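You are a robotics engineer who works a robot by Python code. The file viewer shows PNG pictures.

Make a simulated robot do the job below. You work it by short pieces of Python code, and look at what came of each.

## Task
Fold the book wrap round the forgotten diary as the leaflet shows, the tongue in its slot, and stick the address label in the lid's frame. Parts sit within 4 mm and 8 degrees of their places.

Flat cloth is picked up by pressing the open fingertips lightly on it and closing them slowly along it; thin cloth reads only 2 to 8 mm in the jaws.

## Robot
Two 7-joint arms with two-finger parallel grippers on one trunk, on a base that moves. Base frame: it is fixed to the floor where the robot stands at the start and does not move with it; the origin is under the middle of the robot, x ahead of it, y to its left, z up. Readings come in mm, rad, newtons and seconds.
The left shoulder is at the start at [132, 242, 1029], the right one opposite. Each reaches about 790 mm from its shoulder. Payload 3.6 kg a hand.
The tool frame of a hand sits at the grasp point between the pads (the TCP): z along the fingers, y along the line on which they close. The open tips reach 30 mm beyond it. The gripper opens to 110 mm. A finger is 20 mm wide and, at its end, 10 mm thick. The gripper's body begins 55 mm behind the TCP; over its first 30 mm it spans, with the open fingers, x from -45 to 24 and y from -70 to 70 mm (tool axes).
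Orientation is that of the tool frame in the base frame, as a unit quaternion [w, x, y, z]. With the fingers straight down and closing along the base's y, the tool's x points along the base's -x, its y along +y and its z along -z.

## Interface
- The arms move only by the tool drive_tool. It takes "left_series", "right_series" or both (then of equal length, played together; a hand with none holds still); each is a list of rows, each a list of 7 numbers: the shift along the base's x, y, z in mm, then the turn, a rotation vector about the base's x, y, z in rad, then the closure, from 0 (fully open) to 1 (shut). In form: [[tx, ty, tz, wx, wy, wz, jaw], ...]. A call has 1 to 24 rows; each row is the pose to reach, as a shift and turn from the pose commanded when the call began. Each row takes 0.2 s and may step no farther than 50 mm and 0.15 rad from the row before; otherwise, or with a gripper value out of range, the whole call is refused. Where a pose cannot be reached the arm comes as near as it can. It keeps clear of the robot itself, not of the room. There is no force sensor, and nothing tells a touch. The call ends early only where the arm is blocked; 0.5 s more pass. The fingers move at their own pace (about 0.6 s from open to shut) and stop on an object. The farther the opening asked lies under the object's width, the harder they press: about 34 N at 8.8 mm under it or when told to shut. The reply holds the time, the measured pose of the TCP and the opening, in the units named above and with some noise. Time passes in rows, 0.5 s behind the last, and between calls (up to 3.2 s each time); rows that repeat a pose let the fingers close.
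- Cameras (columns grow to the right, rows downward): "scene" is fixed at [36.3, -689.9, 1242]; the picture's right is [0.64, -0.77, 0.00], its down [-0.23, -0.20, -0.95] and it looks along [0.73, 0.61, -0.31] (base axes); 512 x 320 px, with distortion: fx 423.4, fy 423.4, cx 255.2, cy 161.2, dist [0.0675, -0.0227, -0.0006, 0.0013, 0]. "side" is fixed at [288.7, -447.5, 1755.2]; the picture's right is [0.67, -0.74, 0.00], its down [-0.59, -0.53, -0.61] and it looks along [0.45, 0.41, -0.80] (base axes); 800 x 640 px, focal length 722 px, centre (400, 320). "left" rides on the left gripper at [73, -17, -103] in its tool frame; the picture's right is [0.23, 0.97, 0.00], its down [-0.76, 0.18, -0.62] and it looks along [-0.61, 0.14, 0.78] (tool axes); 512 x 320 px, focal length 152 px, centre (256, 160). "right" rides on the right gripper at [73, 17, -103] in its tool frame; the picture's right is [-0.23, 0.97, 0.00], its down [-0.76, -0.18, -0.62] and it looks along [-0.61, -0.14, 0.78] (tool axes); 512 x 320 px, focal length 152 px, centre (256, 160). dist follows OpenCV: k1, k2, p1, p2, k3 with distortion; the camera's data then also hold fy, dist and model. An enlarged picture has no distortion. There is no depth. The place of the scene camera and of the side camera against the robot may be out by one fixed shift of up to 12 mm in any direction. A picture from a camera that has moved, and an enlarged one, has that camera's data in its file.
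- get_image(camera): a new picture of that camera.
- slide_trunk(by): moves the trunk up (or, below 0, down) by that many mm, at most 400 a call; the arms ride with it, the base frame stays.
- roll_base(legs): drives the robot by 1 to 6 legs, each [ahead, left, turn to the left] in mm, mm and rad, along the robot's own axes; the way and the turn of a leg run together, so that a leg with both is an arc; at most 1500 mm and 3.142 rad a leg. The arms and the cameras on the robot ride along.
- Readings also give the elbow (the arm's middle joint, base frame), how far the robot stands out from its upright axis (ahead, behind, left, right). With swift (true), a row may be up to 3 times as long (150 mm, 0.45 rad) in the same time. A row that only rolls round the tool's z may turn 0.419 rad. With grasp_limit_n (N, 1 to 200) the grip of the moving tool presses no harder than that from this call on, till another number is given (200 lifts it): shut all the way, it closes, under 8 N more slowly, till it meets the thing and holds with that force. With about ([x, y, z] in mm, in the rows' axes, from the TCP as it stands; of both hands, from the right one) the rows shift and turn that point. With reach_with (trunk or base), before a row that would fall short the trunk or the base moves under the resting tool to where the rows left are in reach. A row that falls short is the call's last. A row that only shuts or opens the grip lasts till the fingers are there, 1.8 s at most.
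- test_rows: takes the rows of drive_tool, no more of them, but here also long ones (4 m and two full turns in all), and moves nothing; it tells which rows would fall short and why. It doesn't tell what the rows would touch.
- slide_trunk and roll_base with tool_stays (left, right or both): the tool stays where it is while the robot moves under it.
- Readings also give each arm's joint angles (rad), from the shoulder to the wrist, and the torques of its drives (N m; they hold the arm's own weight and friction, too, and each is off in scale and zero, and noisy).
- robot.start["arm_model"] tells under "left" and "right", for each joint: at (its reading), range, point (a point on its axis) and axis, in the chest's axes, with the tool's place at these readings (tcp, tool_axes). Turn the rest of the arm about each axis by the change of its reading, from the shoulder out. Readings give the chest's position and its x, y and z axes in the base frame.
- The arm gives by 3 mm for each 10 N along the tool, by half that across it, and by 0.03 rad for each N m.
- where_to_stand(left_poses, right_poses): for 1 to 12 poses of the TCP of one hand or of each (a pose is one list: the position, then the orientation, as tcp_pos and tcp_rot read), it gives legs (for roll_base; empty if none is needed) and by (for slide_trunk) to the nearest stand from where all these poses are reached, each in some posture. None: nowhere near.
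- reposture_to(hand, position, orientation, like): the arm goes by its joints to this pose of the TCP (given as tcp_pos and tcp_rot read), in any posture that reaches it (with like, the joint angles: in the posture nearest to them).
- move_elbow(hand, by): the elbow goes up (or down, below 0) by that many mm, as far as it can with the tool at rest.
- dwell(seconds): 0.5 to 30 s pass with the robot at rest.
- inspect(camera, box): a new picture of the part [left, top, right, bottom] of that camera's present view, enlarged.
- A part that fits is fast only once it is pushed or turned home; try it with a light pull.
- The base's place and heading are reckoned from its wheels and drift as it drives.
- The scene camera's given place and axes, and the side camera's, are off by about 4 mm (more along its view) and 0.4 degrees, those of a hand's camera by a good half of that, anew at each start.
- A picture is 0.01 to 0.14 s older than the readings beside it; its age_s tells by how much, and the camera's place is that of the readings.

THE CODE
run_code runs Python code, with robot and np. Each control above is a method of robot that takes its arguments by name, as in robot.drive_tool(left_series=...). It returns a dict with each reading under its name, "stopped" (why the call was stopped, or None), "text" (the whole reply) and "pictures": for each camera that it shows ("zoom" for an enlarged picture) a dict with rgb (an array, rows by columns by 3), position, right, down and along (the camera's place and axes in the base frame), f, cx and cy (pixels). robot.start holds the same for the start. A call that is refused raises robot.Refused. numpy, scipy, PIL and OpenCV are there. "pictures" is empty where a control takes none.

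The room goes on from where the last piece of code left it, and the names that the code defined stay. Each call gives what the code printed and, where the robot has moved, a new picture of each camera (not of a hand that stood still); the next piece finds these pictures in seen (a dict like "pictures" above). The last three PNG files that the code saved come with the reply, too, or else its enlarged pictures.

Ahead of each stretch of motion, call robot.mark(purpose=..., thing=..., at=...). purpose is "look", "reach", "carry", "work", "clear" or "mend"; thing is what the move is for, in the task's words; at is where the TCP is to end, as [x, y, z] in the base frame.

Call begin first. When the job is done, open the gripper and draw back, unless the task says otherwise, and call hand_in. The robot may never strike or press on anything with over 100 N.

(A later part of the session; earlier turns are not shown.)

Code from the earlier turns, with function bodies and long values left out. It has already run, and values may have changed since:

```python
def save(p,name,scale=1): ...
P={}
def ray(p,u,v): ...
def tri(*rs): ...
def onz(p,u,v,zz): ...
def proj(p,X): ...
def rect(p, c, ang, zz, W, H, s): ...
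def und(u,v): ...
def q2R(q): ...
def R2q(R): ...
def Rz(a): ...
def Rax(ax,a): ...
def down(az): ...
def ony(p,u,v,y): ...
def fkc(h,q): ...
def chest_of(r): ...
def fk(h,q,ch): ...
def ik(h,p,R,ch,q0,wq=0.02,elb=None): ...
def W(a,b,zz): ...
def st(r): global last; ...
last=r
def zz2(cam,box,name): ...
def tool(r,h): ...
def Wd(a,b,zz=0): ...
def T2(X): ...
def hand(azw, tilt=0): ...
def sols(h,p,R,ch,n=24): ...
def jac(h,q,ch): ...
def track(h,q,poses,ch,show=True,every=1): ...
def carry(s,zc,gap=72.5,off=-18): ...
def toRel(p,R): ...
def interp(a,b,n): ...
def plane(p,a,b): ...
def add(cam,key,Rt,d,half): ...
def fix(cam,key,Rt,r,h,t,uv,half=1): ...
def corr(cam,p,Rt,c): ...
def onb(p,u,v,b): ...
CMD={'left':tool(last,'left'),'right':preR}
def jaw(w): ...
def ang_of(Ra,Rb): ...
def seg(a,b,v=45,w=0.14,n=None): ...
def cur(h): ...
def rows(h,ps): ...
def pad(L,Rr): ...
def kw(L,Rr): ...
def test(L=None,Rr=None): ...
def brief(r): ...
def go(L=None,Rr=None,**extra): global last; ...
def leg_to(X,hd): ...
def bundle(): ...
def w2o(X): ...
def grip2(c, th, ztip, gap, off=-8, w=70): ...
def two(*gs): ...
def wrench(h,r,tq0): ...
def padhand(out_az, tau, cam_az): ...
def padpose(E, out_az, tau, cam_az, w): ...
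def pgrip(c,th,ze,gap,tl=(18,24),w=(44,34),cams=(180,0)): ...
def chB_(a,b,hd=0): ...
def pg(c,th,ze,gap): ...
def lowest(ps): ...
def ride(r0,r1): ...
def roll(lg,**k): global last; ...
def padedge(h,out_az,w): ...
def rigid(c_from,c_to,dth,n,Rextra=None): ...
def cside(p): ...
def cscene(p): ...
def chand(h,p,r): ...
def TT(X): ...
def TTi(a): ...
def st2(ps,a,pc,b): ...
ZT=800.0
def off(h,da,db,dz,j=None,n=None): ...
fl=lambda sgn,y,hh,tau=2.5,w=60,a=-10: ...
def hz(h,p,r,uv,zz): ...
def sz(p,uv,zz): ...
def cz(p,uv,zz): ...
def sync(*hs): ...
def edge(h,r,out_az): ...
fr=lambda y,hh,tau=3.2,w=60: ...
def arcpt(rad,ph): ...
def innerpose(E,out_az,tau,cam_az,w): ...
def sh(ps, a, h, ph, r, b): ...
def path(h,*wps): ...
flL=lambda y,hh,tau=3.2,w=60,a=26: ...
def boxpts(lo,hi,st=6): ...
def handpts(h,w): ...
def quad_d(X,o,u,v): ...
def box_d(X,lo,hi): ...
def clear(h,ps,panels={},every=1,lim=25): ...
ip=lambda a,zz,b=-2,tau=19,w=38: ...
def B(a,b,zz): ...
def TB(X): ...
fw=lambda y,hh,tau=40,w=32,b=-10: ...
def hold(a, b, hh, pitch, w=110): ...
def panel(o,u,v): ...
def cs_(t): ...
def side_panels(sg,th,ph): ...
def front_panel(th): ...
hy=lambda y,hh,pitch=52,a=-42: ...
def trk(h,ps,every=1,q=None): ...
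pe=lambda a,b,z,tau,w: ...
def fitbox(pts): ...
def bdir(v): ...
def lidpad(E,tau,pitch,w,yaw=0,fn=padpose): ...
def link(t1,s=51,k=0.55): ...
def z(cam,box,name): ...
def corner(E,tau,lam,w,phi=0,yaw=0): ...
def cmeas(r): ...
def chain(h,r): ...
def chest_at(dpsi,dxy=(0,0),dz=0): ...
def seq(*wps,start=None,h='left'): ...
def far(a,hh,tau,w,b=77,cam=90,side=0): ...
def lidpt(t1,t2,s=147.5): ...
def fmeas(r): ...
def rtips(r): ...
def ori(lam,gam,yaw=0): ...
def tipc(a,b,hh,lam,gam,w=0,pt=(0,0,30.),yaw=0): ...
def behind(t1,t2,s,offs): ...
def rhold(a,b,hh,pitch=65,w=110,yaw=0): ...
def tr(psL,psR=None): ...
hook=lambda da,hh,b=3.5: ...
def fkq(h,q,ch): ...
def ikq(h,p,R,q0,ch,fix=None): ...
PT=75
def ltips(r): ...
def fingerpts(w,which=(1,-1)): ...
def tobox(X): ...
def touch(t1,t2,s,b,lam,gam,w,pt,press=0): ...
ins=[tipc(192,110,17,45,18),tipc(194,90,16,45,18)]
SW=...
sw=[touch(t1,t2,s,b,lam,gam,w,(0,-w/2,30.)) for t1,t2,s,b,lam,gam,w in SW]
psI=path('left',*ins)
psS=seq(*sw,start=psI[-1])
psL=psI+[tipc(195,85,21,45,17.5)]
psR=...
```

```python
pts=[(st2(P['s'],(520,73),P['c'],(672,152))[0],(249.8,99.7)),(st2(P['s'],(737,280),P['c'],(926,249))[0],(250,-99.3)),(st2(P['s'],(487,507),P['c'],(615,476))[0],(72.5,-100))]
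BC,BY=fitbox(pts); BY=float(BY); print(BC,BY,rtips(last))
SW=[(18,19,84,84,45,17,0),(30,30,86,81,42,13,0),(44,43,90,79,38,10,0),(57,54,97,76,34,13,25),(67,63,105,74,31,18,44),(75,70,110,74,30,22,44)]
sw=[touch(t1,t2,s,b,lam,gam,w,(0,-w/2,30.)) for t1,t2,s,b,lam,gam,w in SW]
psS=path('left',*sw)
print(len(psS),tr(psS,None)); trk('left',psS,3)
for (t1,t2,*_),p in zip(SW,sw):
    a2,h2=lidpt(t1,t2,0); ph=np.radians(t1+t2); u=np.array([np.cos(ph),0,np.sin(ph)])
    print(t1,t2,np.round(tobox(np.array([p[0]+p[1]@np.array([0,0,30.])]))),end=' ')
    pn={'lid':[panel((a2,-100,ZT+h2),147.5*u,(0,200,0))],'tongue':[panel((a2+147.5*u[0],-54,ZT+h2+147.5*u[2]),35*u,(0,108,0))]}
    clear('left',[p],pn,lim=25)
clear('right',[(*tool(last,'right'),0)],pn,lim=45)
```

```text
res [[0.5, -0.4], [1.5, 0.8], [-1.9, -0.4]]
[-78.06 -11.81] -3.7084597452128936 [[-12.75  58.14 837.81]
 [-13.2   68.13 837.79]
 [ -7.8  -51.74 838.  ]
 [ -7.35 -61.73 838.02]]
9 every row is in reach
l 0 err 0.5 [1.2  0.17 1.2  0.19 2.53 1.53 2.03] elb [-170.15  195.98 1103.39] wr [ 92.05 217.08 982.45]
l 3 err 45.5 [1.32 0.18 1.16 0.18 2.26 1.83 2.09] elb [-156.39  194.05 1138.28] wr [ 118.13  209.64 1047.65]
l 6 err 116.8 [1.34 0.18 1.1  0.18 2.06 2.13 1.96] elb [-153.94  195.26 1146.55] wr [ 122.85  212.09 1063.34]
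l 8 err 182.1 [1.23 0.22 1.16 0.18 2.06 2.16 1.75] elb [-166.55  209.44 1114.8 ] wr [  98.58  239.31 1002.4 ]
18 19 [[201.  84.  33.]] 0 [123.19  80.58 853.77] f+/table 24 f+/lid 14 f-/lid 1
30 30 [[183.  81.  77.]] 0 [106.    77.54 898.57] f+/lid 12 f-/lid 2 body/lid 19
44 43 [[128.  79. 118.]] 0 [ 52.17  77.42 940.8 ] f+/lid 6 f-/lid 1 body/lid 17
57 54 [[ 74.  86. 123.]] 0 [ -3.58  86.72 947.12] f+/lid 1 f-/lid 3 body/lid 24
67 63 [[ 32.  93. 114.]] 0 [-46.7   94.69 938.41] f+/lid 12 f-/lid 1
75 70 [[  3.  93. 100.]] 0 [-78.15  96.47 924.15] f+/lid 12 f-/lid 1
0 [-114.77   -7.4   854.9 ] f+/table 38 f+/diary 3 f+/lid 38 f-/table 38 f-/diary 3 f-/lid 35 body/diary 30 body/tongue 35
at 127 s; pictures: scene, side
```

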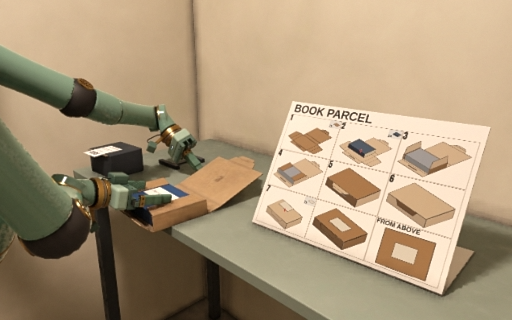

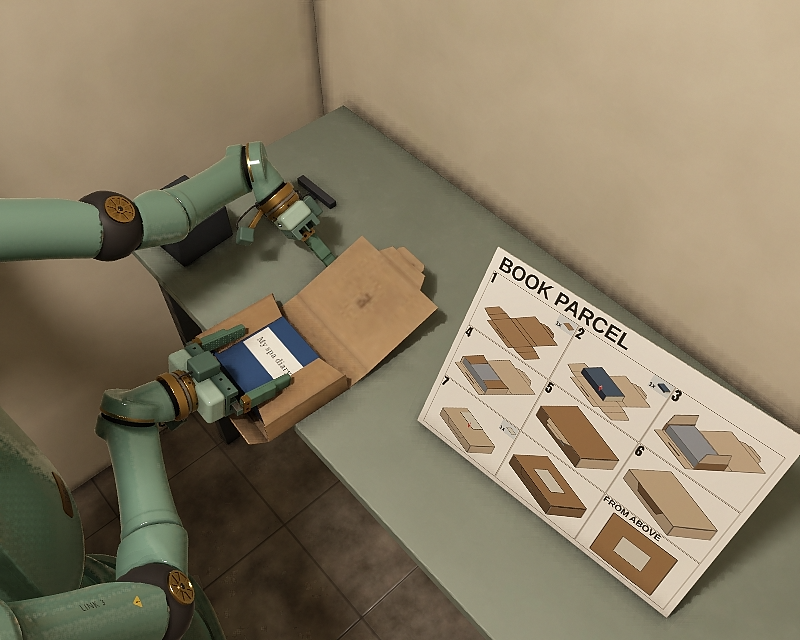

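```python
SW=[(18,19,74,84,45,18,0),(30,30,78,80,43,15,0),(44,43,88,78,39,11,0),(57,54,97,76,34,13,25),(67,63,105,74,31,18,44),(75,70,110,74,30,22,44)]
sw=[touch(t1,t2,s,b,lam,gam,w,(0,-w/2,30.)) for t1,t2,s,b,lam,gam,w in SW]
psS=path('left',*sw[:3]); print(tr(psS,None))
robot.mark(purpose='work',thing="the book wrap's lid",at=list(map(float,sw[-1][0])))
r=go(psS,None)
print(rtips(last),last['right_joint torques'],last['left_joint torques'])
P['s']=zz2('side',[180,200,460,424],'b.png')
P['c']=zz2('scene',[70,90,310,240],'c.png')
```

```text
every row is in reach
left tcp [ 51.14  81.03 938.5 ] dev [-1.26  4.21  0.13] rot dev 0.4 w 0.2 [ 0.92 -0.22  0.8   1.34  2.12  2.58  1.7 ] elb [-228.6    80.95 1036.4 ]
right tcp [-114.27   -7.45  854.8 ] dev [-0.1   1.51  4.38] rot dev 1.0 w 110.0 [ 0.57 -0.11 -1.5   1.31 -0.47 -1.46  2.03] elb [-402.49 -267.72  956.5 ]
[[-12.31  58.18 837.79]
 [-12.77  68.17 837.79]
 [ -7.23 -51.7  837.81]
 [ -6.77 -61.69 837.81]] [4.16, -4.61, 2.58, 1.77, 0.59, 0.11, 0.09] [17.09, -0.92, -5.16, 2.2, 0.81, 0.88, 0.01]
at 128 s; pictures: scene, left, side, b.png, c.png
```

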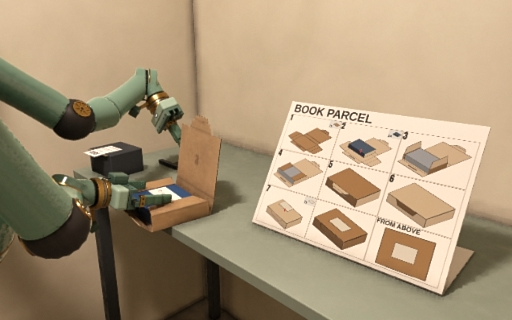

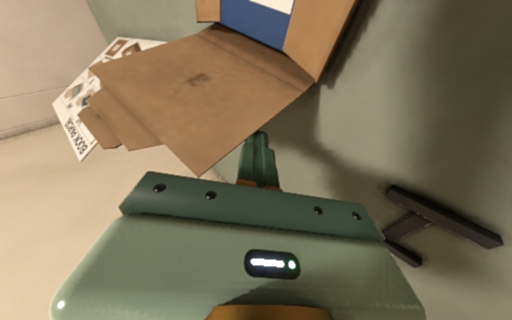

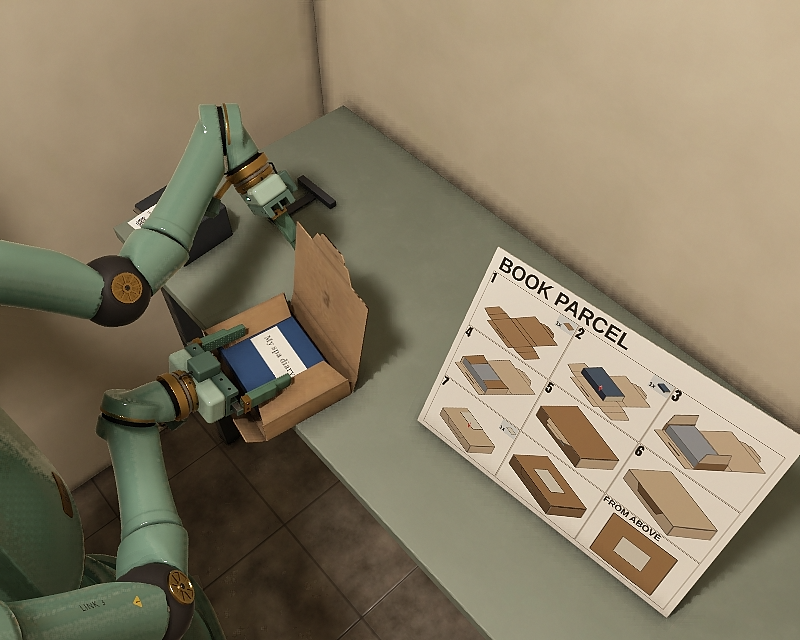

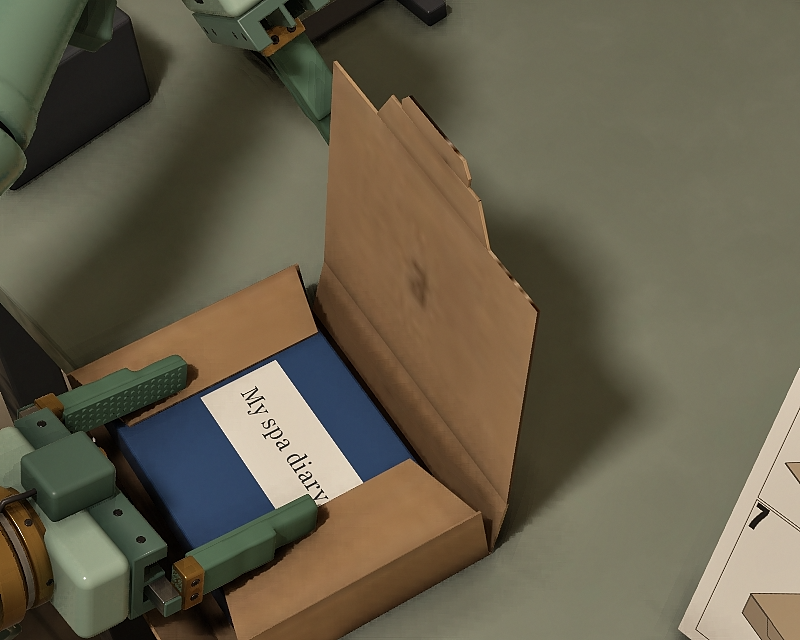

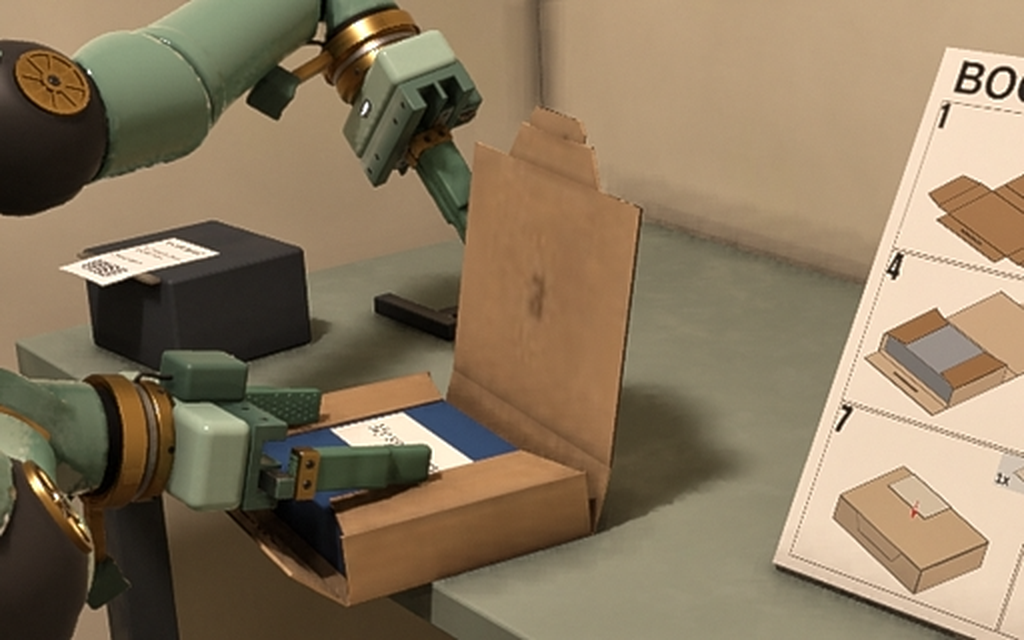

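```python
M={}
for n,a_,b_ in [('FL',(337,62),(477,143)),('FR',(538,309),(642,208)),('H2R',(507,503),(610,468)),('H1R',(491,551),(595,531)),('topRR',(481,513),(587,472)),('topRL',(296,266),(429,372))]:
    o=st2(P['s'],a_,P['c'],b_); M[n]=o[0]; print(n,o[1], TB(o[0]))
M['fr']=cz(P['c'],(351,604),800.8); print(TB(M['fr']))
d=M['FL']-M['FR']; print(np.degrees(np.arctan2(-d[0],d[1])))
d=M['H1R']-M['fr']; print(np.degrees(np.arctan2(d[1],d[0])))
P['s2']=zz2('side',[190,310,370,454],'b.png')
```

```text
FL 0.1 [124.95  84.93 983.59]
FR 0.6 [ 108.53 -111.78  984.31]
H2R 0.2 [  83.13 -109.93  837.59]
H1R 0.5 [  70.65 -110.41  802.83]
topRR 0.6 [  68.95 -107.1   838.24]
topRL 0.5 [ 84.75  94.37 837.51]
[-72.92 -96.99 800.8 ]
-8.480652295550485
-9.044916055060098
at 128 s; pictures: b.png
```

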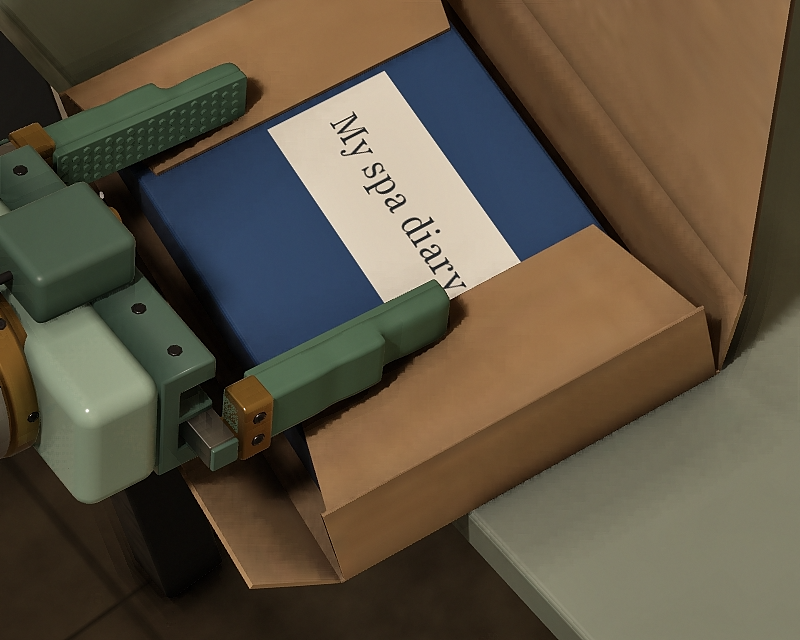

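```python
pts=[(sz(P['s2'],(342,581),800.8),(-72.4,-99.8)),(sz(P['s2'],(718,372),800.8),(72.5,-100)),(M['topRL'],(71,103.5))]
BC,BY=fitbox(pts); BY=float(BY); print(BC,BY,rtips(last))
for n in M: print(n,TB(M[n]))
p,R=tool(last,'left'); print(tobox(np.array([p+R@np.array([0,0,30.]),p+R@np.array([10,-10,30.])])))
for n,uv,zz_ in [('diary front',(140,190),835),('diary front',(252,355),835),('diary rear',(458,29),835),('diary rear',(595,222),835),('Lflap inner',(157,172),837.5),('Rflap inner',(594,226),837.5)]: print(n,TB(sz(P['s2'],uv,zz_)))
SW=[(76,20,97,76,37,11,10),(82,33,100,74,34,13,44),(86,46,106,74,31,18,44),(88,57,110,74,30,22,44)]
sw=[touch(t1,t2,s,b,lam,gam,w,(0,-w/2,30.)) for t1,t2,s,b,lam,gam,w in SW]
psS=path('left',*sw)
print(len(psS),tr(psS,None)); trk('left',psS,3)
for (t1,t2,*_),p in zip(SW,sw):
    a2,h2=lidpt(t1,t2,0); ph=np.radians(t1+t2); u=np.array([np.cos(ph),0,np.sin(ph)])
    print(t1,t2,np.round(tobox(np.array([p[0]+p[1]@np.array([0,0,30.])]))),end=' ')
    pn={'lid':[panel((a2,-100,ZT+h2),147.5*u,(0,200,0))],'tongue':[panel((a2+147.5*u[0],-54,ZT+h2+147.5*u[2]),35*u,(0,108,0))]}
    clear('left',[p],pn,lim=25)
clear('right',[(*tool(last,'right'),0)],pn,lim=45)
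```

```text
res [[0.3, 0.2], [0.0, 0.6], [-0.3, -0.8]]
[-72.92 -16.04] -8.340346779848248 [[-22.67  60.44 837.79]
 [-23.94  70.36 837.79]
 [ -8.73 -48.68 837.81]
 [ -7.46 -58.6  837.81]]
FL [111.99  98.18 983.59]
FR [111.51 -99.21 984.31]
H2R [ 86.04 -99.42 837.59]
H1R [  73.64 -100.9   802.83]
topRR [ 71.68 -97.74 838.24]
topRL [ 71.16 104.34 837.51]
fr [-70.55 -99.13 800.8 ]
[[114.82  95.64 115.61]
 [104.49  86.95 119.82]]
diary front [-64.7   54.79 835.  ]
diary front [-62.7  -27.07 835.  ]
diary rear [ 60.84  55.34 835.  ]
diary rear [ 59.48 -44.51 835.  ]
Lflap inner [-56.86  56.59 837.5 ]
Rflap inner [ 57.67 -47.33 837.5 ]
4 every row is in reach
l 0 err 0.0 [ 0.76 -0.07  0.44  1.48  2.32  2.78  1.78] elb [-249.44  120.39 1002.83] wr [  12.39  186.16 1107.41]
l 3 err 0.0 [ 0.38 -0.2   0.47  2.02  2.35  2.7   1.69] elb [-359.21  102.16  944.15] wr [-120.35  196.18 1078.03]
76 20 [[ 89.  80. 135.]] 0 [ 24.45  68.78 958.47] f+/lid 4 f-/lid 1 body/lid 22
82 33 [[ 49.  92. 124.]] 0 [-14.5   85.57 947.96] f+/lid 11 f-/lid 1
86 46 [[ 16.  93. 116.]] 0 [-49.49  89.99 940.  ] f+/lid 12 f-/lid 1
88 57 [[ -6.  93. 101.]] 0 [-73.13  93.2  925.48] f+/lid 12 f-/lid 1
0 [-114.27   -7.45  854.8 ] f+/table 38 f+/diary 3 f+/lid 40 f-/table 38 f-/diary 3 f-/lid 31 body/diary 34 body/lid 42 body/tongue 33
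at 128 s; pictures: scene, side
```

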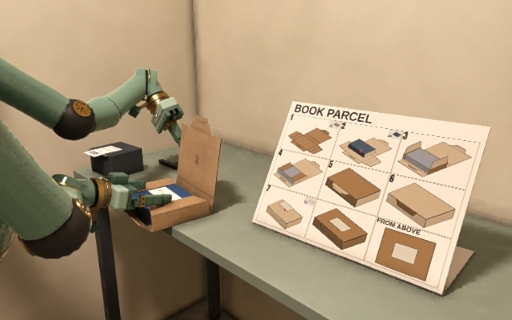

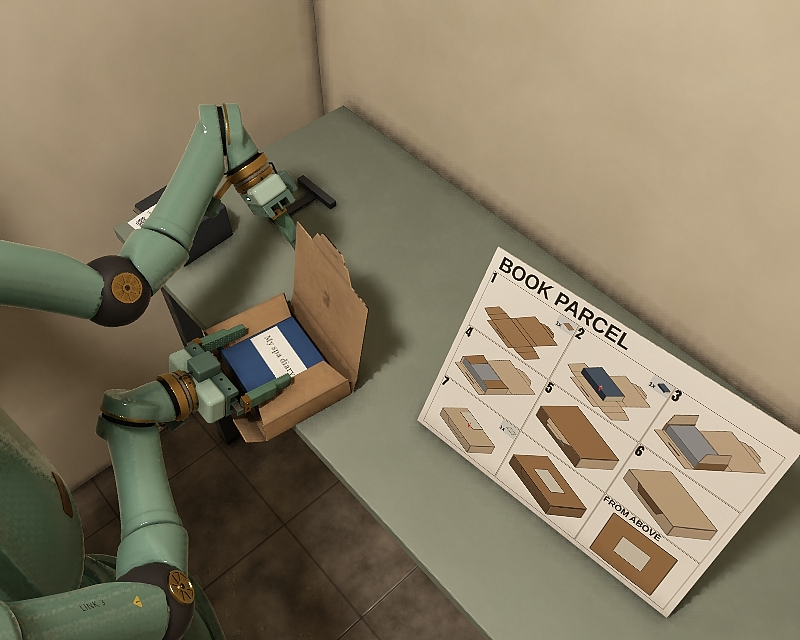

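```python
SW=[(70,9,82,78,42,6,0),(78,22,86,75,40,7,10),(83,35,97,74,35,13,44),(86,47,106,74,31,18,44),(88,57,110,74,30,22,44)]
sw=[touch(t1,t2,s,b,lam,gam,w,(0,-w/2,30.)) for t1,t2,s,b,lam,gam,w in SW]
psS=path('left',*sw)
print(len(psS),tr(psS,None)); trk('left',psS,1)
for (t1,t2,*_),p in zip(SW,sw):
    print(t1,t2,np.round(tobox(np.array([p[0]+p[1]@np.array([0,0,30.])]))))
if tr(psS,None).startswith('every'):
    r=go(psS,None)
    print(rtips(last),last['right_joint torques'],last['left_joint torques'])
    P['s']=zz2('side',[150,240,400,440],'b.png')
    P['c']=zz2('scene',[50,100,290,250],'c.png')
```

```text
6 every row is in reach
l 0 err 0.0 [ 1.02 -0.15  0.81  1.08  2.13  2.57  1.72] elb [-205.74   95.97 1059.38] wr [  67.12  191.09 1077.13]
l 1 err 0.0 [ 0.9  -0.15  0.68  1.27  2.07  2.79  1.61] elb [-226.64   95.95 1032.95] wr [  41.53  192.35 1084.03]
l 2 err 0.0 [0.72 0.01 0.37 1.43 2.52 2.74 1.92] elb [-253.04  144.88  995.49] wr [  15.94  193.57 1090.87]
l 3 err 0.0 [0.56 0.01 0.35 1.7  2.51 2.75 1.9 ] elb [-292.67  151.73  966.46] wr [ -37.44  199.35 1094.55]
l 4 err 0.0 [ 0.43 -0.04  0.35  1.91  2.5   2.71  1.9 ] elb [-331.33  144.36  947.33] wr [ -86.61  194.38 1093.71]
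l 5 err 0.0 [ 0.34 -0.13  0.4   2.02  2.52  2.61  1.86] elb [-363.66  125.41  938.02] wr [-120.34  196.18 1078.04]
70 9 [[126.  78. 115.]]
78 22 [[ 78.  79. 124.]]
83 35 [[ 44.  92. 119.]]
86 47 [[ 14.  93. 114.]]
88 57 [[ -6.  93. 101.]]
left tcp [-74.04  93.99 926.4 ] dev [-0.9   0.8   0.92] rot dev 0.1 w 44.1 [ 0.37 -0.19  0.46  2.03  2.38  2.69  1.72] elb [-360.77  106.69  941.2 ]
right tcp [-114.53   -7.78  854.4 ] dev [-0.37  1.18  3.98] rot dev 1.2 w 110.0 [ 0.57 -0.1  -1.5   1.31 -0.47 -1.46  2.04] elb [-402.49 -267.72  956.5 ]
[[-23.02  60.25 837.86]
 [-24.3   70.17 837.95]
 [ -8.89 -48.83 836.92]
 [ -7.6  -58.75 836.83]] [5.02, -5.49, 2.64, 1.48, 0.25, -0.22, -0.12] [10.02, -0.23, -2.76, 2.87, 0.24, 0.26, 0.04]
at 131 s; pictures: scene, left, side, b.png, c.png
```

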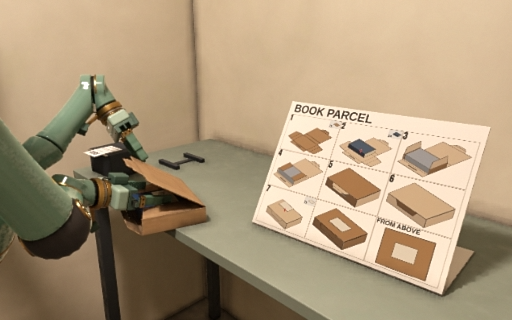

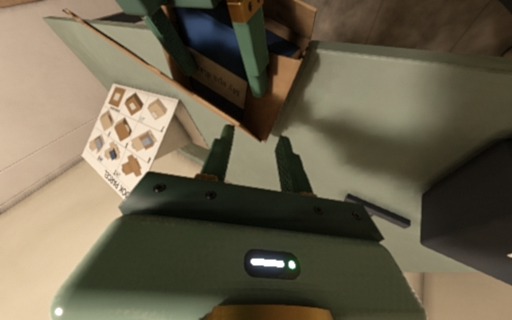

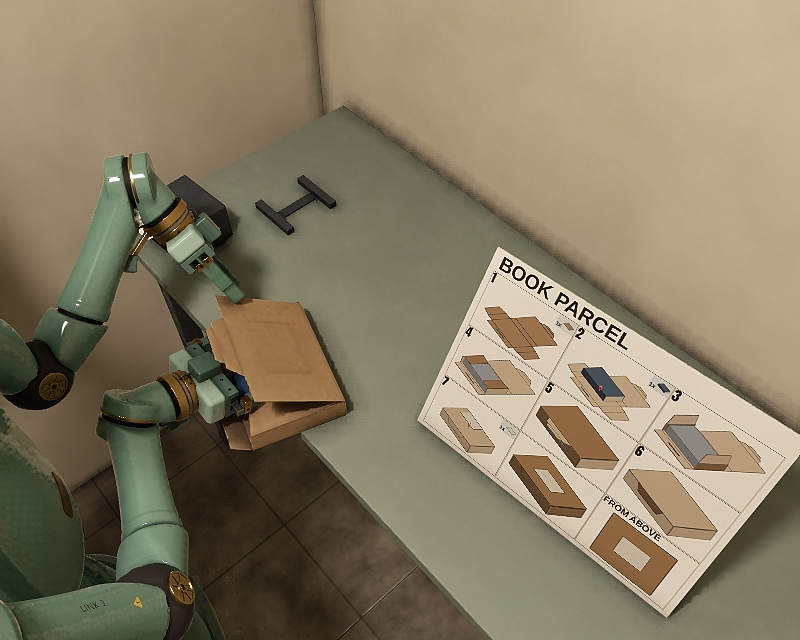

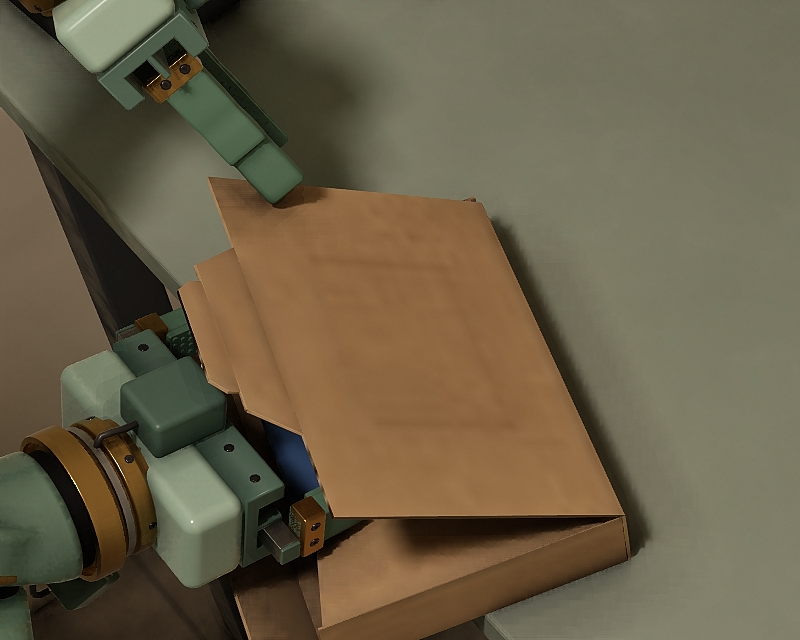

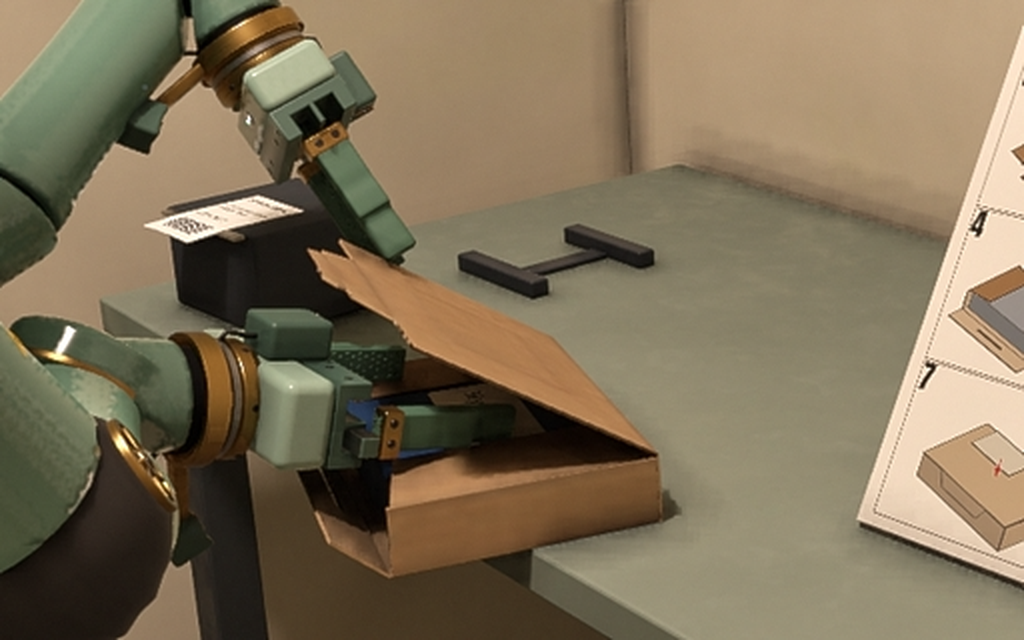

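```python
M={}
for n,a_,b_ in [('FL',(209,177),(341,239)),('FR',(334,516),(443,364)),('H2R',(624,516),(657,455)),('H1R',(629,561),(663,521)),('H2L',(483,204),(550,338)),('topFR',(318,629),(387,510))]:
    o=st2(P['s'],a_,P['c'],b_); M[n]=o[0]; print(n,o[1], o[0])
M['fr']=cz(P['c'],(391,577),800.8); print(M['fr'])
d=M['H2L']-M['H2R']; print(np.degrees(np.arctan2(-d[0],d[1])))
d=M['H1R']-M['fr']; print(np.degrees(np.arctan2(d[1],d[0])))
P['s2']=zz2('side',[190,350,360,486],'b.png')
P['l']=zz2('left',[100,0,360,162],'a.png')
P['r']=zz2('right',[0,0,512,320],'c.png')
```

```text
FL 0.2 [-99.17  77.75 922.98]
FR 7.4 [-153.36 -107.13  910.91]
H2R 0.1 [ -45.08 -149.21  840.14]
H1R 0.7 [ -45.34 -150.99  801.72]
H2L 1.2 [ 17.48  39.21 840.34]
topFR 0.5 [-180.95 -102.01  837.64]
[-182.33 -103.17  800.8 ]
-18.36908659502294
-19.243037008626136
at 131 s; pictures: b.png, a.png, c.png
```

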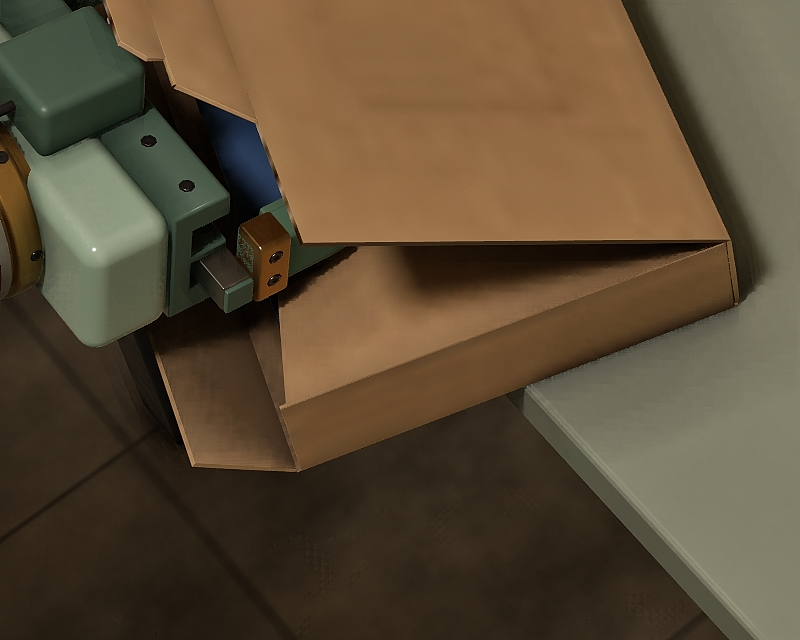

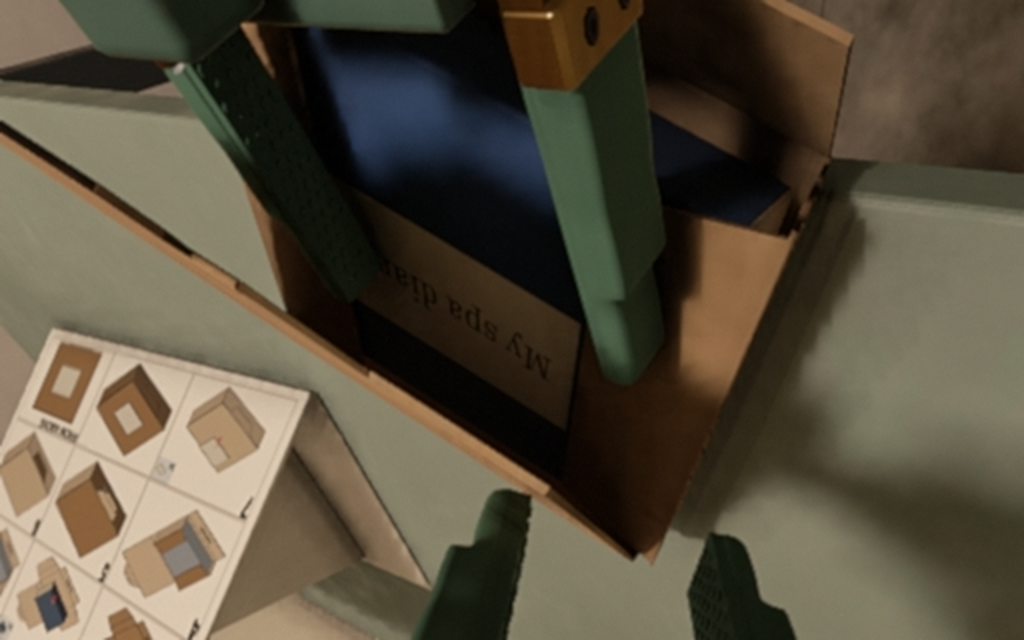

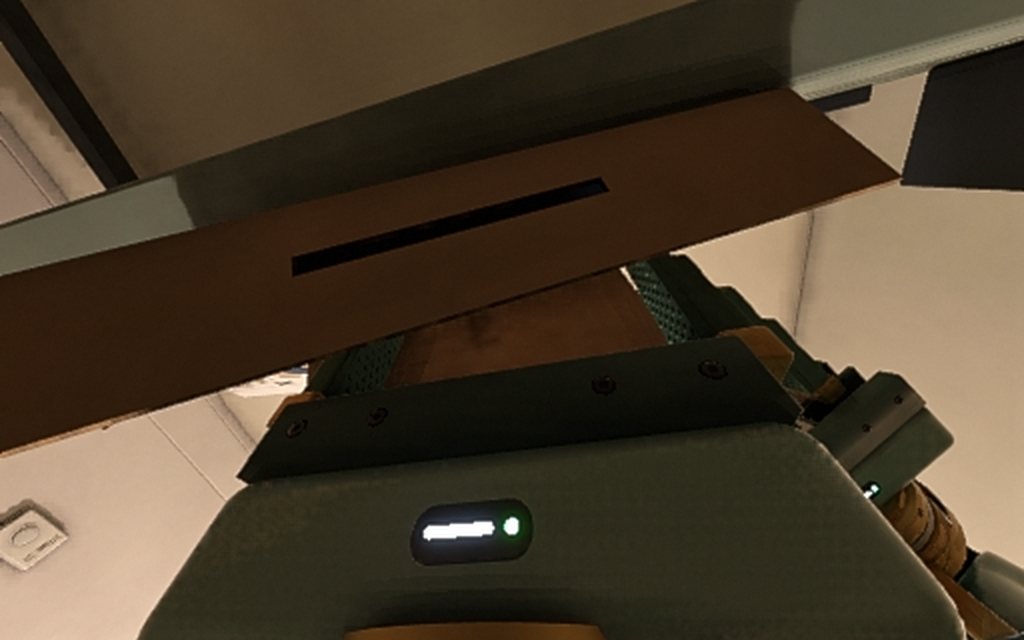

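```python
pts=[(sz(P['s2'],(299,470),800.8),(-72.4,-99.8)),(sz(P['s2'],(736,305),800.8),(73,-100)),(M['H2L'],(73.8,99.6)),(M['H2R'],(73.8,-99.6))]
BC,BY=fitbox(pts); BY=float(BY); print(BC,BY); print(rtips(last))
for n in M: print(n,TB(M[n]))
p,R=tool(last,'left'); print(tobox(np.array([p+R@np.array([x,y,30.]) for x,y in ((10,-22),(10,-32),(10,22),(10,32))])))
P['s']=zz2('side',[190,280,300,410],'b.png')
P['c']=zz2('scene',[110,140,210,215],'c.png')
print(P['c']['rgb'].shape,P['s']['rgb'].shape)
```

```text
res [[-0.9, -0.2], [-0.2, -0.2], [0.5, 0.6], [0.6, -0.2]]
[-83.32 -31.63] -18.300709358812107
[[-28.12  73.43 837.86]
 [-31.1   82.97 837.95]
 [  4.67 -31.57 836.92]
 [  7.65 -41.11 836.83]]
FL [-49.4   98.87 922.98]
FR [-42.79 -93.67 910.91]
H2R [ 73.22 -99.63 840.14]
H1R [  73.54 -101.4   801.72]
H2L [ 73.46  98.91 840.34]
topFR [-70.59 -97.48 837.64]
fr [-71.54 -99.01 800.8 ]
[[-28.33  88.   108.8 ]
 [-28.67  79.15 113.44]
 [-26.82 126.93  88.36]
 [-26.48 135.78  83.72]]
(320, 512, 3) (640, 800, 3)
at 131 s; pictures: b.png, c.png
```

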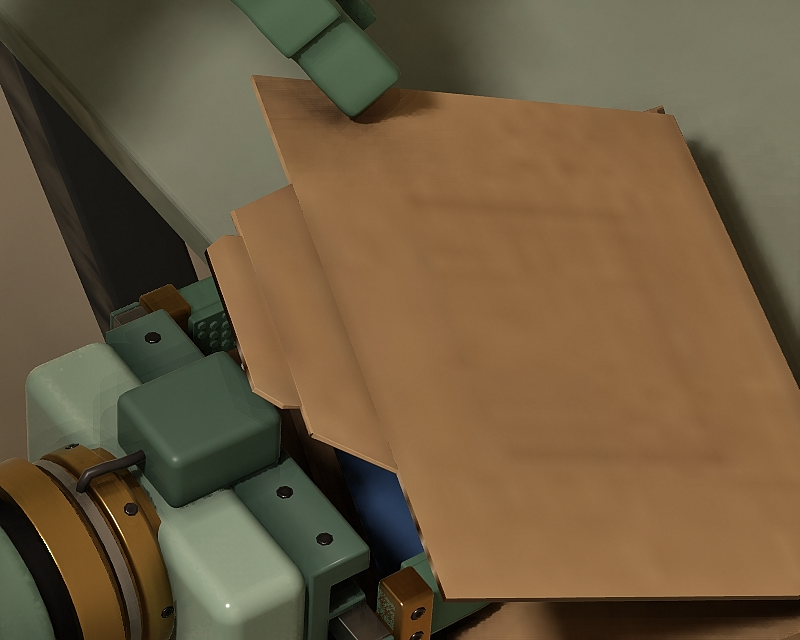

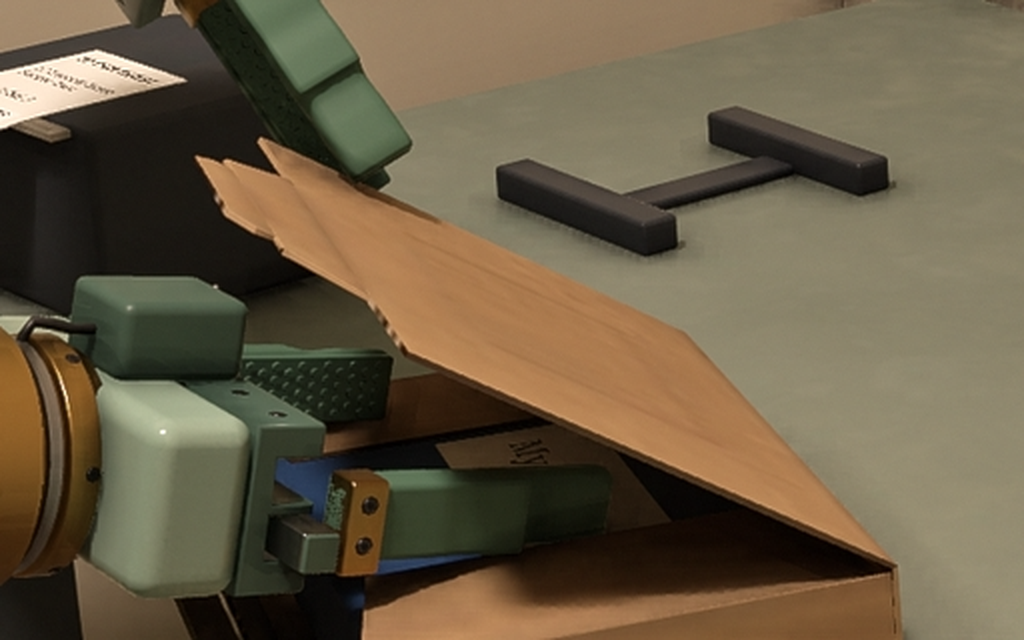

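```python
def rori(psi,el,rho):
    R=ori(0,90-el,psi); return Rax(R[:,2],rho)@R
def rp(a,b,hh,psi,el,rho,w,pt=(0,0,30.)):
    R=rori(psi,el,rho); return W(*B(a,b,ZT+hh))-R@np.array(pt,float),R,jaw(w)
print(np.round(rori(17,15,0)-CMD['right'][1],2).max(), tobox(np.array([CMD['right'][0]+CMD['right'][1]@np.array([0,0,30.])])))
def chainpts(H2,eps,a1,a2):
    d=lambda t:np.array([-np.cos(np.radians(t)),np.sin(np.radians(t))])
    Pp=np.array(H2)+147.7*d(eps); K=Pp+22*d(eps-a1); E=K+13*d(eps-a1-a2); return Pp,K,E,d(eps-a1-a2)
def lidpanels(H2,eps,a1,a2,fwth=43):
    Pp,K,E,_=chainpts(H2,eps,a1,a2); H2=np.array(H2)
    f=lambda A,Bq,hw: panel((A[0],-hw,ZT+A[1]),(Bq[0]-A[0],0,Bq[1]-A[1]),(0,2*hw,0))
    return {'lid':[f(H2,Pp,99.6)],'flap':[f(Pp,K,48)],'tip':[f(K,E,32)],'fw':front_panel(fwth),'side':[panel((-62,-47,850),(124,0,0),(0,-52,-12)),panel((-62,58,850),(124,0,0),(0,50,-12))]}
def pinch(H2,eps,a1,a2,b,w,ov=7):
    Pp,K,E,d=chainpts(H2,eps,a1,a2); C=E+(10-ov)*d
    return rp(C[0],b,C[1],90,0,-(90-eps)-a1-a2,w)
H2=(73.4,40.2); EPS=34
pp_=pinch(H2,EPS,0,0,-50,26); print(np.round([bdir((1,0,0))@pp_[1],bdir((0,1,0))@pp_[1],pp_[1][2]],2))
psR=path('right',rp(-28,15,65,19,13,0,100),rp(-64,2,72,40,9,-12,50),rp(-90,-38,100,66,4,-34,30),pp_)
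print(len(psR),tr(None,psR)); q1=trk('right',psR,2)
clear('right',psR,lidpanels(H2,EPS,0,0),lim=22)
rollp=[pinch(H2,EPS,a1,a2,-17,0) for a1,a2 in ((0,0),(4,25),(8,50),(12,75),(15,100),(16,108),(45,102),(72,87),(100,69),(122,54))]
print(tr(None,psR+rollp)); trk('right',seq(*rollp,start=psR[-1]),6,q1)
```

```text
0.19 [[-8.66 20.19 42.66]]
[[-0.   -0.    1.  ]
 [-0.56 -0.83 -0.  ]
 [ 0.83 -0.56  0.  ]]
21 right hand would fall short: row 2, 3, 4, 5, 6, 7, 8, 9, 10, 11, 12, 13, 14, 15, 16, 17, 18, 19, 20, 21 (row 2: the arm would meet the robot's body; short by 10.0 mm and 0.122 rad; the last pose is in reach with the trunk moved by 100.0 mm; with reach_with the
r 0 err 0.0 [ 0.53 -0.17 -1.47  1.25 -0.45 -1.58  1.96] elb [-411.84 -245.43  959.93] wr [-302.6    17.28  906.52]
r 2 err 0.0 [ 0.47 -0.31 -1.43  1.12 -0.46 -1.8   1.87] elb [-422.67 -202.23  966.73] wr [-308.75   58.72  914.51]
r 4 err 0.0 [ 0.47 -0.29 -1.48  1.16 -0.44 -1.88  1.69] elb [-426.3  -206.51  963.47] wr [-324.99   59.61  911.3 ]
r 6 err 0.0 [ 0.46 -0.27 -1.53  1.19 -0.41 -1.95  1.51] elb [-429.22 -211.59  960.42] wr [-341.48   59.26  908.  ]
r 8 err 0.0 [ 0.47 -0.24 -1.58  1.24 -0.38 -2.03  1.31] elb [-430.18 -219.86  957.44] wr [-355.22   55.31  907.79]
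r 10 err 0.0 [ 0.48 -0.21 -1.61  1.31 -0.34 -2.11  1.11] elb [-429.   -231.23  954.91] wr [-366.27   47.84  910.29]
r 12 err 0.0 [ 0.49 -0.17 -1.66  1.38 -0.29 -2.19  0.9 ] elb [-426.78 -243.16  953.2 ] wr [-377.58   39.23  912.7 ]
r 14 err 0.0 [ 0.51 -0.13 -1.7   1.45 -0.24 -2.27  0.7 ] elb [-423.54 -255.54  952.43] wr [-389.11   29.49  915.32]
r 16 err 0.0 [ 0.56 -0.13 -1.73  1.5  -0.17 -2.36  0.47] elb [-412.04 -260.67  957.21] wr [-387.27   25.95  924.94]
r 18 err 0.0 [ 0.61 -0.12 -1.76  1.55 -0.09 -2.44  0.25] elb [-399.72 -266.52  963.02] wr [-385.71   21.21  934.38]
r 20 err 0.0 [ 0.66 -0.1  -1.79  1.6  -0.01 -2.52  0.02] elb [-386.74 -273.    970.02] wr [-384.43   15.31  943.99]
0 [-120.43   -5.78  857.53] f+/diary 0 f+/side 0 f-/diary 11 f-/lid 19 f-/side 0 body/fw 19 body/side 21
1 [-126.69   -2.6   864.64] f+/diary 0 f+/side 0 f-/lid 14 f-/side 11 body/fw 22
2 [-132.94    0.58  871.75] f+/diary 2 f+/side 0 f-/lid 9 f-/flap 21
3 [-140.67    0.4   872.74] f+/diary 0 f+/fw 18 f+/side 0 f-/lid 9 f-/flap 18
4 [-148.4     0.22  873.73] f+/diary 0 f+/fw 14 f+/side 1 f-/lid 10 f-/flap 16
5 [-156.13    0.03  874.72] f+/diary 0 f+/fw 12 f+/side 10 f-/lid 12 f-/flap 17
6 [-163.86   -0.15  875.7 ] f+/diary 1 f+/fw 12 f+/side 18 f-/lid 15 f-/flap 17
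7 [-171.58   -0.33  876.69] f+/diary 4 f+/fw 13 f-/lid 20 f-/flap 20
8 [-176.95   -4.58  880.32] f+/diary 10 f+/fw 15 f-/lid 19 f-/flap 19
9 [-182.31   -8.82  883.95] f+/diary 18 f+/fw 19 f-/lid 20 f-/flap 18 f-/tip 22
10 [-187.67  -13.07  887.58] f-/flap 18 f-/tip 19
11 [-193.03  -17.31  891.21] f-/flap 18 f-/tip 19
12 [-198.39  -21.56  894.84] f-/flap 19 f-/tip 19
13 [-203.75  -25.8   898.46] f-/flap 21 f-/tip 20
14 [-209.11  -30.05  902.09] f-/tip 21
15 [-208.26  -32.44  909.08] f-/flap 20 f-/tip 14
16 [-207.4   -34.83  916.08] f-/flap 19 f-/tip 9
17 [-206.54  -37.22  923.07] f-/flap 17 f-/tip 6
18 [-205.69  -39.61  930.06] f-/flap 16 f-/tip 5
19 [-204.83  -42.    937.05] f+/flap 19 f-/flap 15 f-/tip 4
20 [-203.98  -44.39  944.04] f+/flap 16 f-/flap 15 f-/tip 3
Traceback (most recent call last):
  File "code145", line 22, in <module>
    print(tr(None,psR+rollp)); trk('right',seq(*rollp,start=psR[-1]),6,q1)
          ~~^^^^^^^^^^^^^^^^
  File "code122", line 3, in tr
    return robot.test_rows(**kw(psL,psR))['text'][:260]
           ~~~~~~~~~~~~~~~^^^^^^^^^^^^^^^
Refused: the rows must be a list of 1 to 24 entries
at 131 s; pictures: scene, side
```

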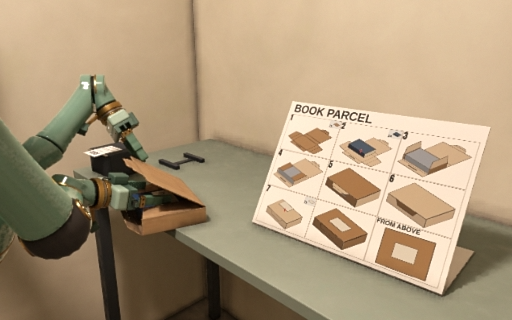

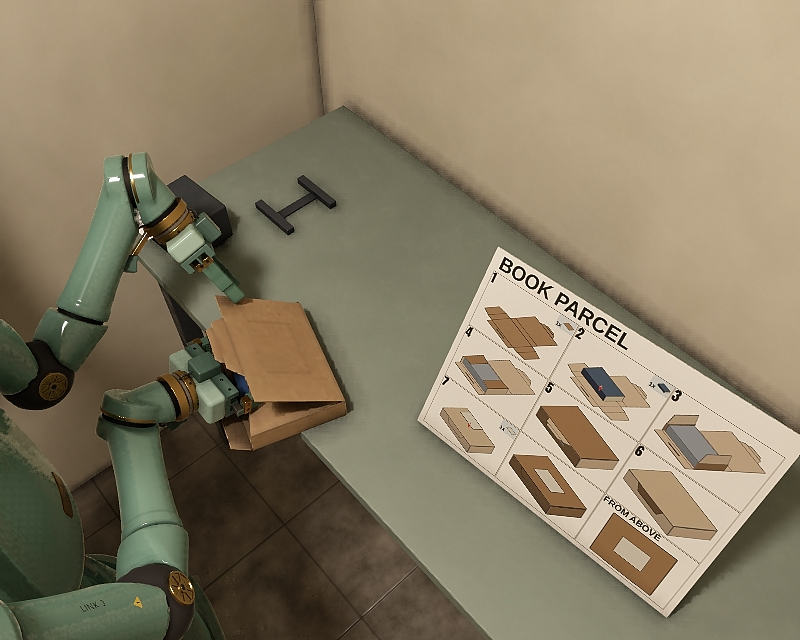

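```python
def rori(psi,el,rho):
    R=Rax(np.array([0,0,1.]),psi)@ori(0,90-el,0); return Rax(R[:,2],rho)@R
print(np.round(np.abs(rori(17,15,0)-CMD['right'][1]).max(),3))
pp_=pinch(H2,EPS,0,0,-50,26); print(np.round([bdir((1,0,0))@pp_[1],bdir((0,1,0))@pp_[1],pp_[1][2]],2))
psR=path('right',rp(-26,14,64,22,13,0,100),rp(-62,0,72,44,9,-12,50),rp(-92,-42,102,68,4,-34,30),pp_)
print(len(psR),tr(None,psR)); q1=trk('right',psR,2)
clear('right',psR,lidpanels(H2,EPS,0,0),lim=22)
RP=((0,0),(4,25),(8,50),(12,75),(15,100),(16,108),(45,102),(72,87),(100,69),(122,54))
rollp=[pinch(H2,EPS,a1,a2,-17,0) for a1,a2 in RP]
print(tr(None,psR+rollp)); trk('right',seq(*rollp,start=psR[-1]),6,q1)
for (a1,a2),p_ in zip(RP,rollp):
    pn=lidpanels(H2,EPS,a1,a2); pn.pop('tip'); print(a1,a2,end=' '); clear('right',[(p_[0],p_[1],jaw(1.6))],pn,lim=15)
```

```text
0.004
[[ 0.83 -0.56  0.  ]
 [-0.    0.    1.  ]
 [-0.56 -0.83  0.  ]]
14 every row is in reach
r 0 err 0.0 [ 0.57 -0.02 -1.54  1.47 -0.46 -1.46  1.97] elb [-407.44 -295.77  956.76] wr [-317.56  -24.01  913.51]
r 2 err 0.0 [ 0.67  0.12 -1.67  1.61 -0.5  -1.34  1.9 ] elb [-393.62 -342.19  967.66] wr [-331.67  -65.75  908.14]
r 4 err 0.0 [ 0.78  0.23 -1.8   1.71 -0.56 -1.21  1.84] elb [-376.33 -381.41  988.37] wr [-338.02 -106.41  906.43]
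r 6 err 0.0 [ 0.91  0.33 -1.93  1.8  -0.7  -1.1   1.81] elb [-360.95 -417.15 1015.77] wr [-337.31 -149.84  907.2 ]
r 8 err 0.0 [ 1.04  0.41 -2.05  1.86 -0.87 -0.98  1.81] elb [-347.17 -446.21 1048.14] wr [-330.85 -190.87  912.71]
r 10 err 0.0 [ 1.19  0.45 -2.15  1.87 -1.12 -0.87  1.89] elb [-331.41 -463.56 1084.08] wr [-307.46 -225.28  921.44]
r 12 err 0.0 [ 1.35  0.44 -2.24  1.81 -1.45 -0.83  2.09] elb [-311.42 -466.68 1123.45] wr [-266.54 -251.81  934.72]
r 13 err 0.0 [ 1.43  0.42 -2.29  1.77 -1.59 -0.86  2.2 ] elb [-301.13 -463.99 1144.3 ] wr [-244.59 -262.73  944.06]
0 [-132.78  -12.06  870.75] f+/diary 19 f+/side 4 f-/diary 19 f-/lid 14 f-/side 6 body/tip 19
1 [-141.8   -15.3   872.23] f+/diary 19 f+/side 4 f-/lid 14 f-/side 12
2 [-150.83  -18.53  873.72] f+/diary 19 f+/side 16 f-/lid 15 f-/side 17
3 [-159.86  -21.77  875.21] f+/diary 20 f-/lid 17 f-/side 21
4 [-168.88  -25.01  876.69] f-/lid 22
5 [-175.75  -33.1   882.17] f-/lid 19
6 [-182.61  -41.18  887.65] f-/lid 17 f-/flap 18
7 [-189.48  -49.27  893.13] f-/lid 15 f-/flap 15
8 [-196.34  -57.35  898.61] f-/lid 19 f-/flap 15 f-/tip 19
9 [-203.21  -65.44  904.09] f-/flap 15 f-/tip 20
10 [-198.64  -69.65  914.08] f-/lid 16 f-/flap 7 f-/tip 15
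11 [-194.06  -73.87  924.07] f-/lid 17 f-/flap 2 f-/tip 14
12 [-189.49  -78.08  934.05] f-/flap 3 f-/tip 17
13 [-184.92  -82.29  944.04] f+/flap 14 f-/flap 14
every row is in reach
r 0 err 0.0 [ 1.41  0.34 -2.25  1.72 -1.55 -0.82  2.16] elb [-290.38 -440.66 1136.05] wr [-234.24 -231.39  944.07]
r 6 err 0.0 [ 1.38  0.33 -2.26  1.68 -1.55 -0.84  1.41] elb [-291.06 -435.6  1127.53] wr [-237.24 -230.4   930.56]
r 12 err 0.0 [ 1.36  0.31 -2.28  1.63 -1.58 -0.87  0.7 ] elb [-290.87 -429.96 1121.2 ] wr [-232.81 -231.87  918.25]
r 18 err 0.0 [ 1.36  0.3  -2.28  1.58 -1.6  -0.89  0.11] elb [-289.94 -426.88 1119.86] wr [-224.17 -234.72  913.59]
r 24 err 0.0 [ 1.32  0.26 -2.29  1.44 -1.67 -0.94 -0.47] elb [-290.05 -415.85 1108.53] wr [-207.05 -240.39  893.76]
r 26 err 0.0 [ 1.32  0.25 -2.29  1.38 -1.7  -0.96 -0.6 ] elb [-288.41 -411.33 1107.9 ] wr [-193.06 -245.02  890.99]
0 0 0 [-174.55  -50.96  944.04] f+/flap 6 f-/flap 6 body/lid 15
4 25 0 [-177.87  -49.86  935.19] f+/flap 6 f-/flap 6 body/lid 13
8 50 0 [-177.29  -50.05  925.93] f+/flap 6 f-/flap 6 body/lid 7
12 75 0 [-173.15  -51.42  918.26] f+/lid 13 f+/flap 6 f-/flap 6 body/lid 2
15 100 0 [-166.77  -53.53  914.15] f+/lid 7 f+/flap 3 f-/flap 6 body/lid 3
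16 108 0 [-164.51  -54.28  913.59] f+/lid 6 f+/flap 1 f-/flap 6 body/lid 2
45 102 0 [-159.21  -56.03  903.87] f+/lid 7 f+/flap 3 f-/flap 6 body/lid 3
72 87 0 [-152.39  -58.29  896.14] f+/lid 9 f+/flap 6 f-/flap 6 body/lid 2 body/side 13
100 69 0 [-142.4   -61.59  891.38] f+/lid 8 f+/flap 6 f-/flap 6 body/diary 10 body/lid 2 body/side 6
122 54 0 [-133.4   -64.57  890.96] f+/lid 4 f+/flap 6 f-/flap 6 body/diary 13 body/lid 0 body/side 4
at 131 s; pictures: scene, side
```

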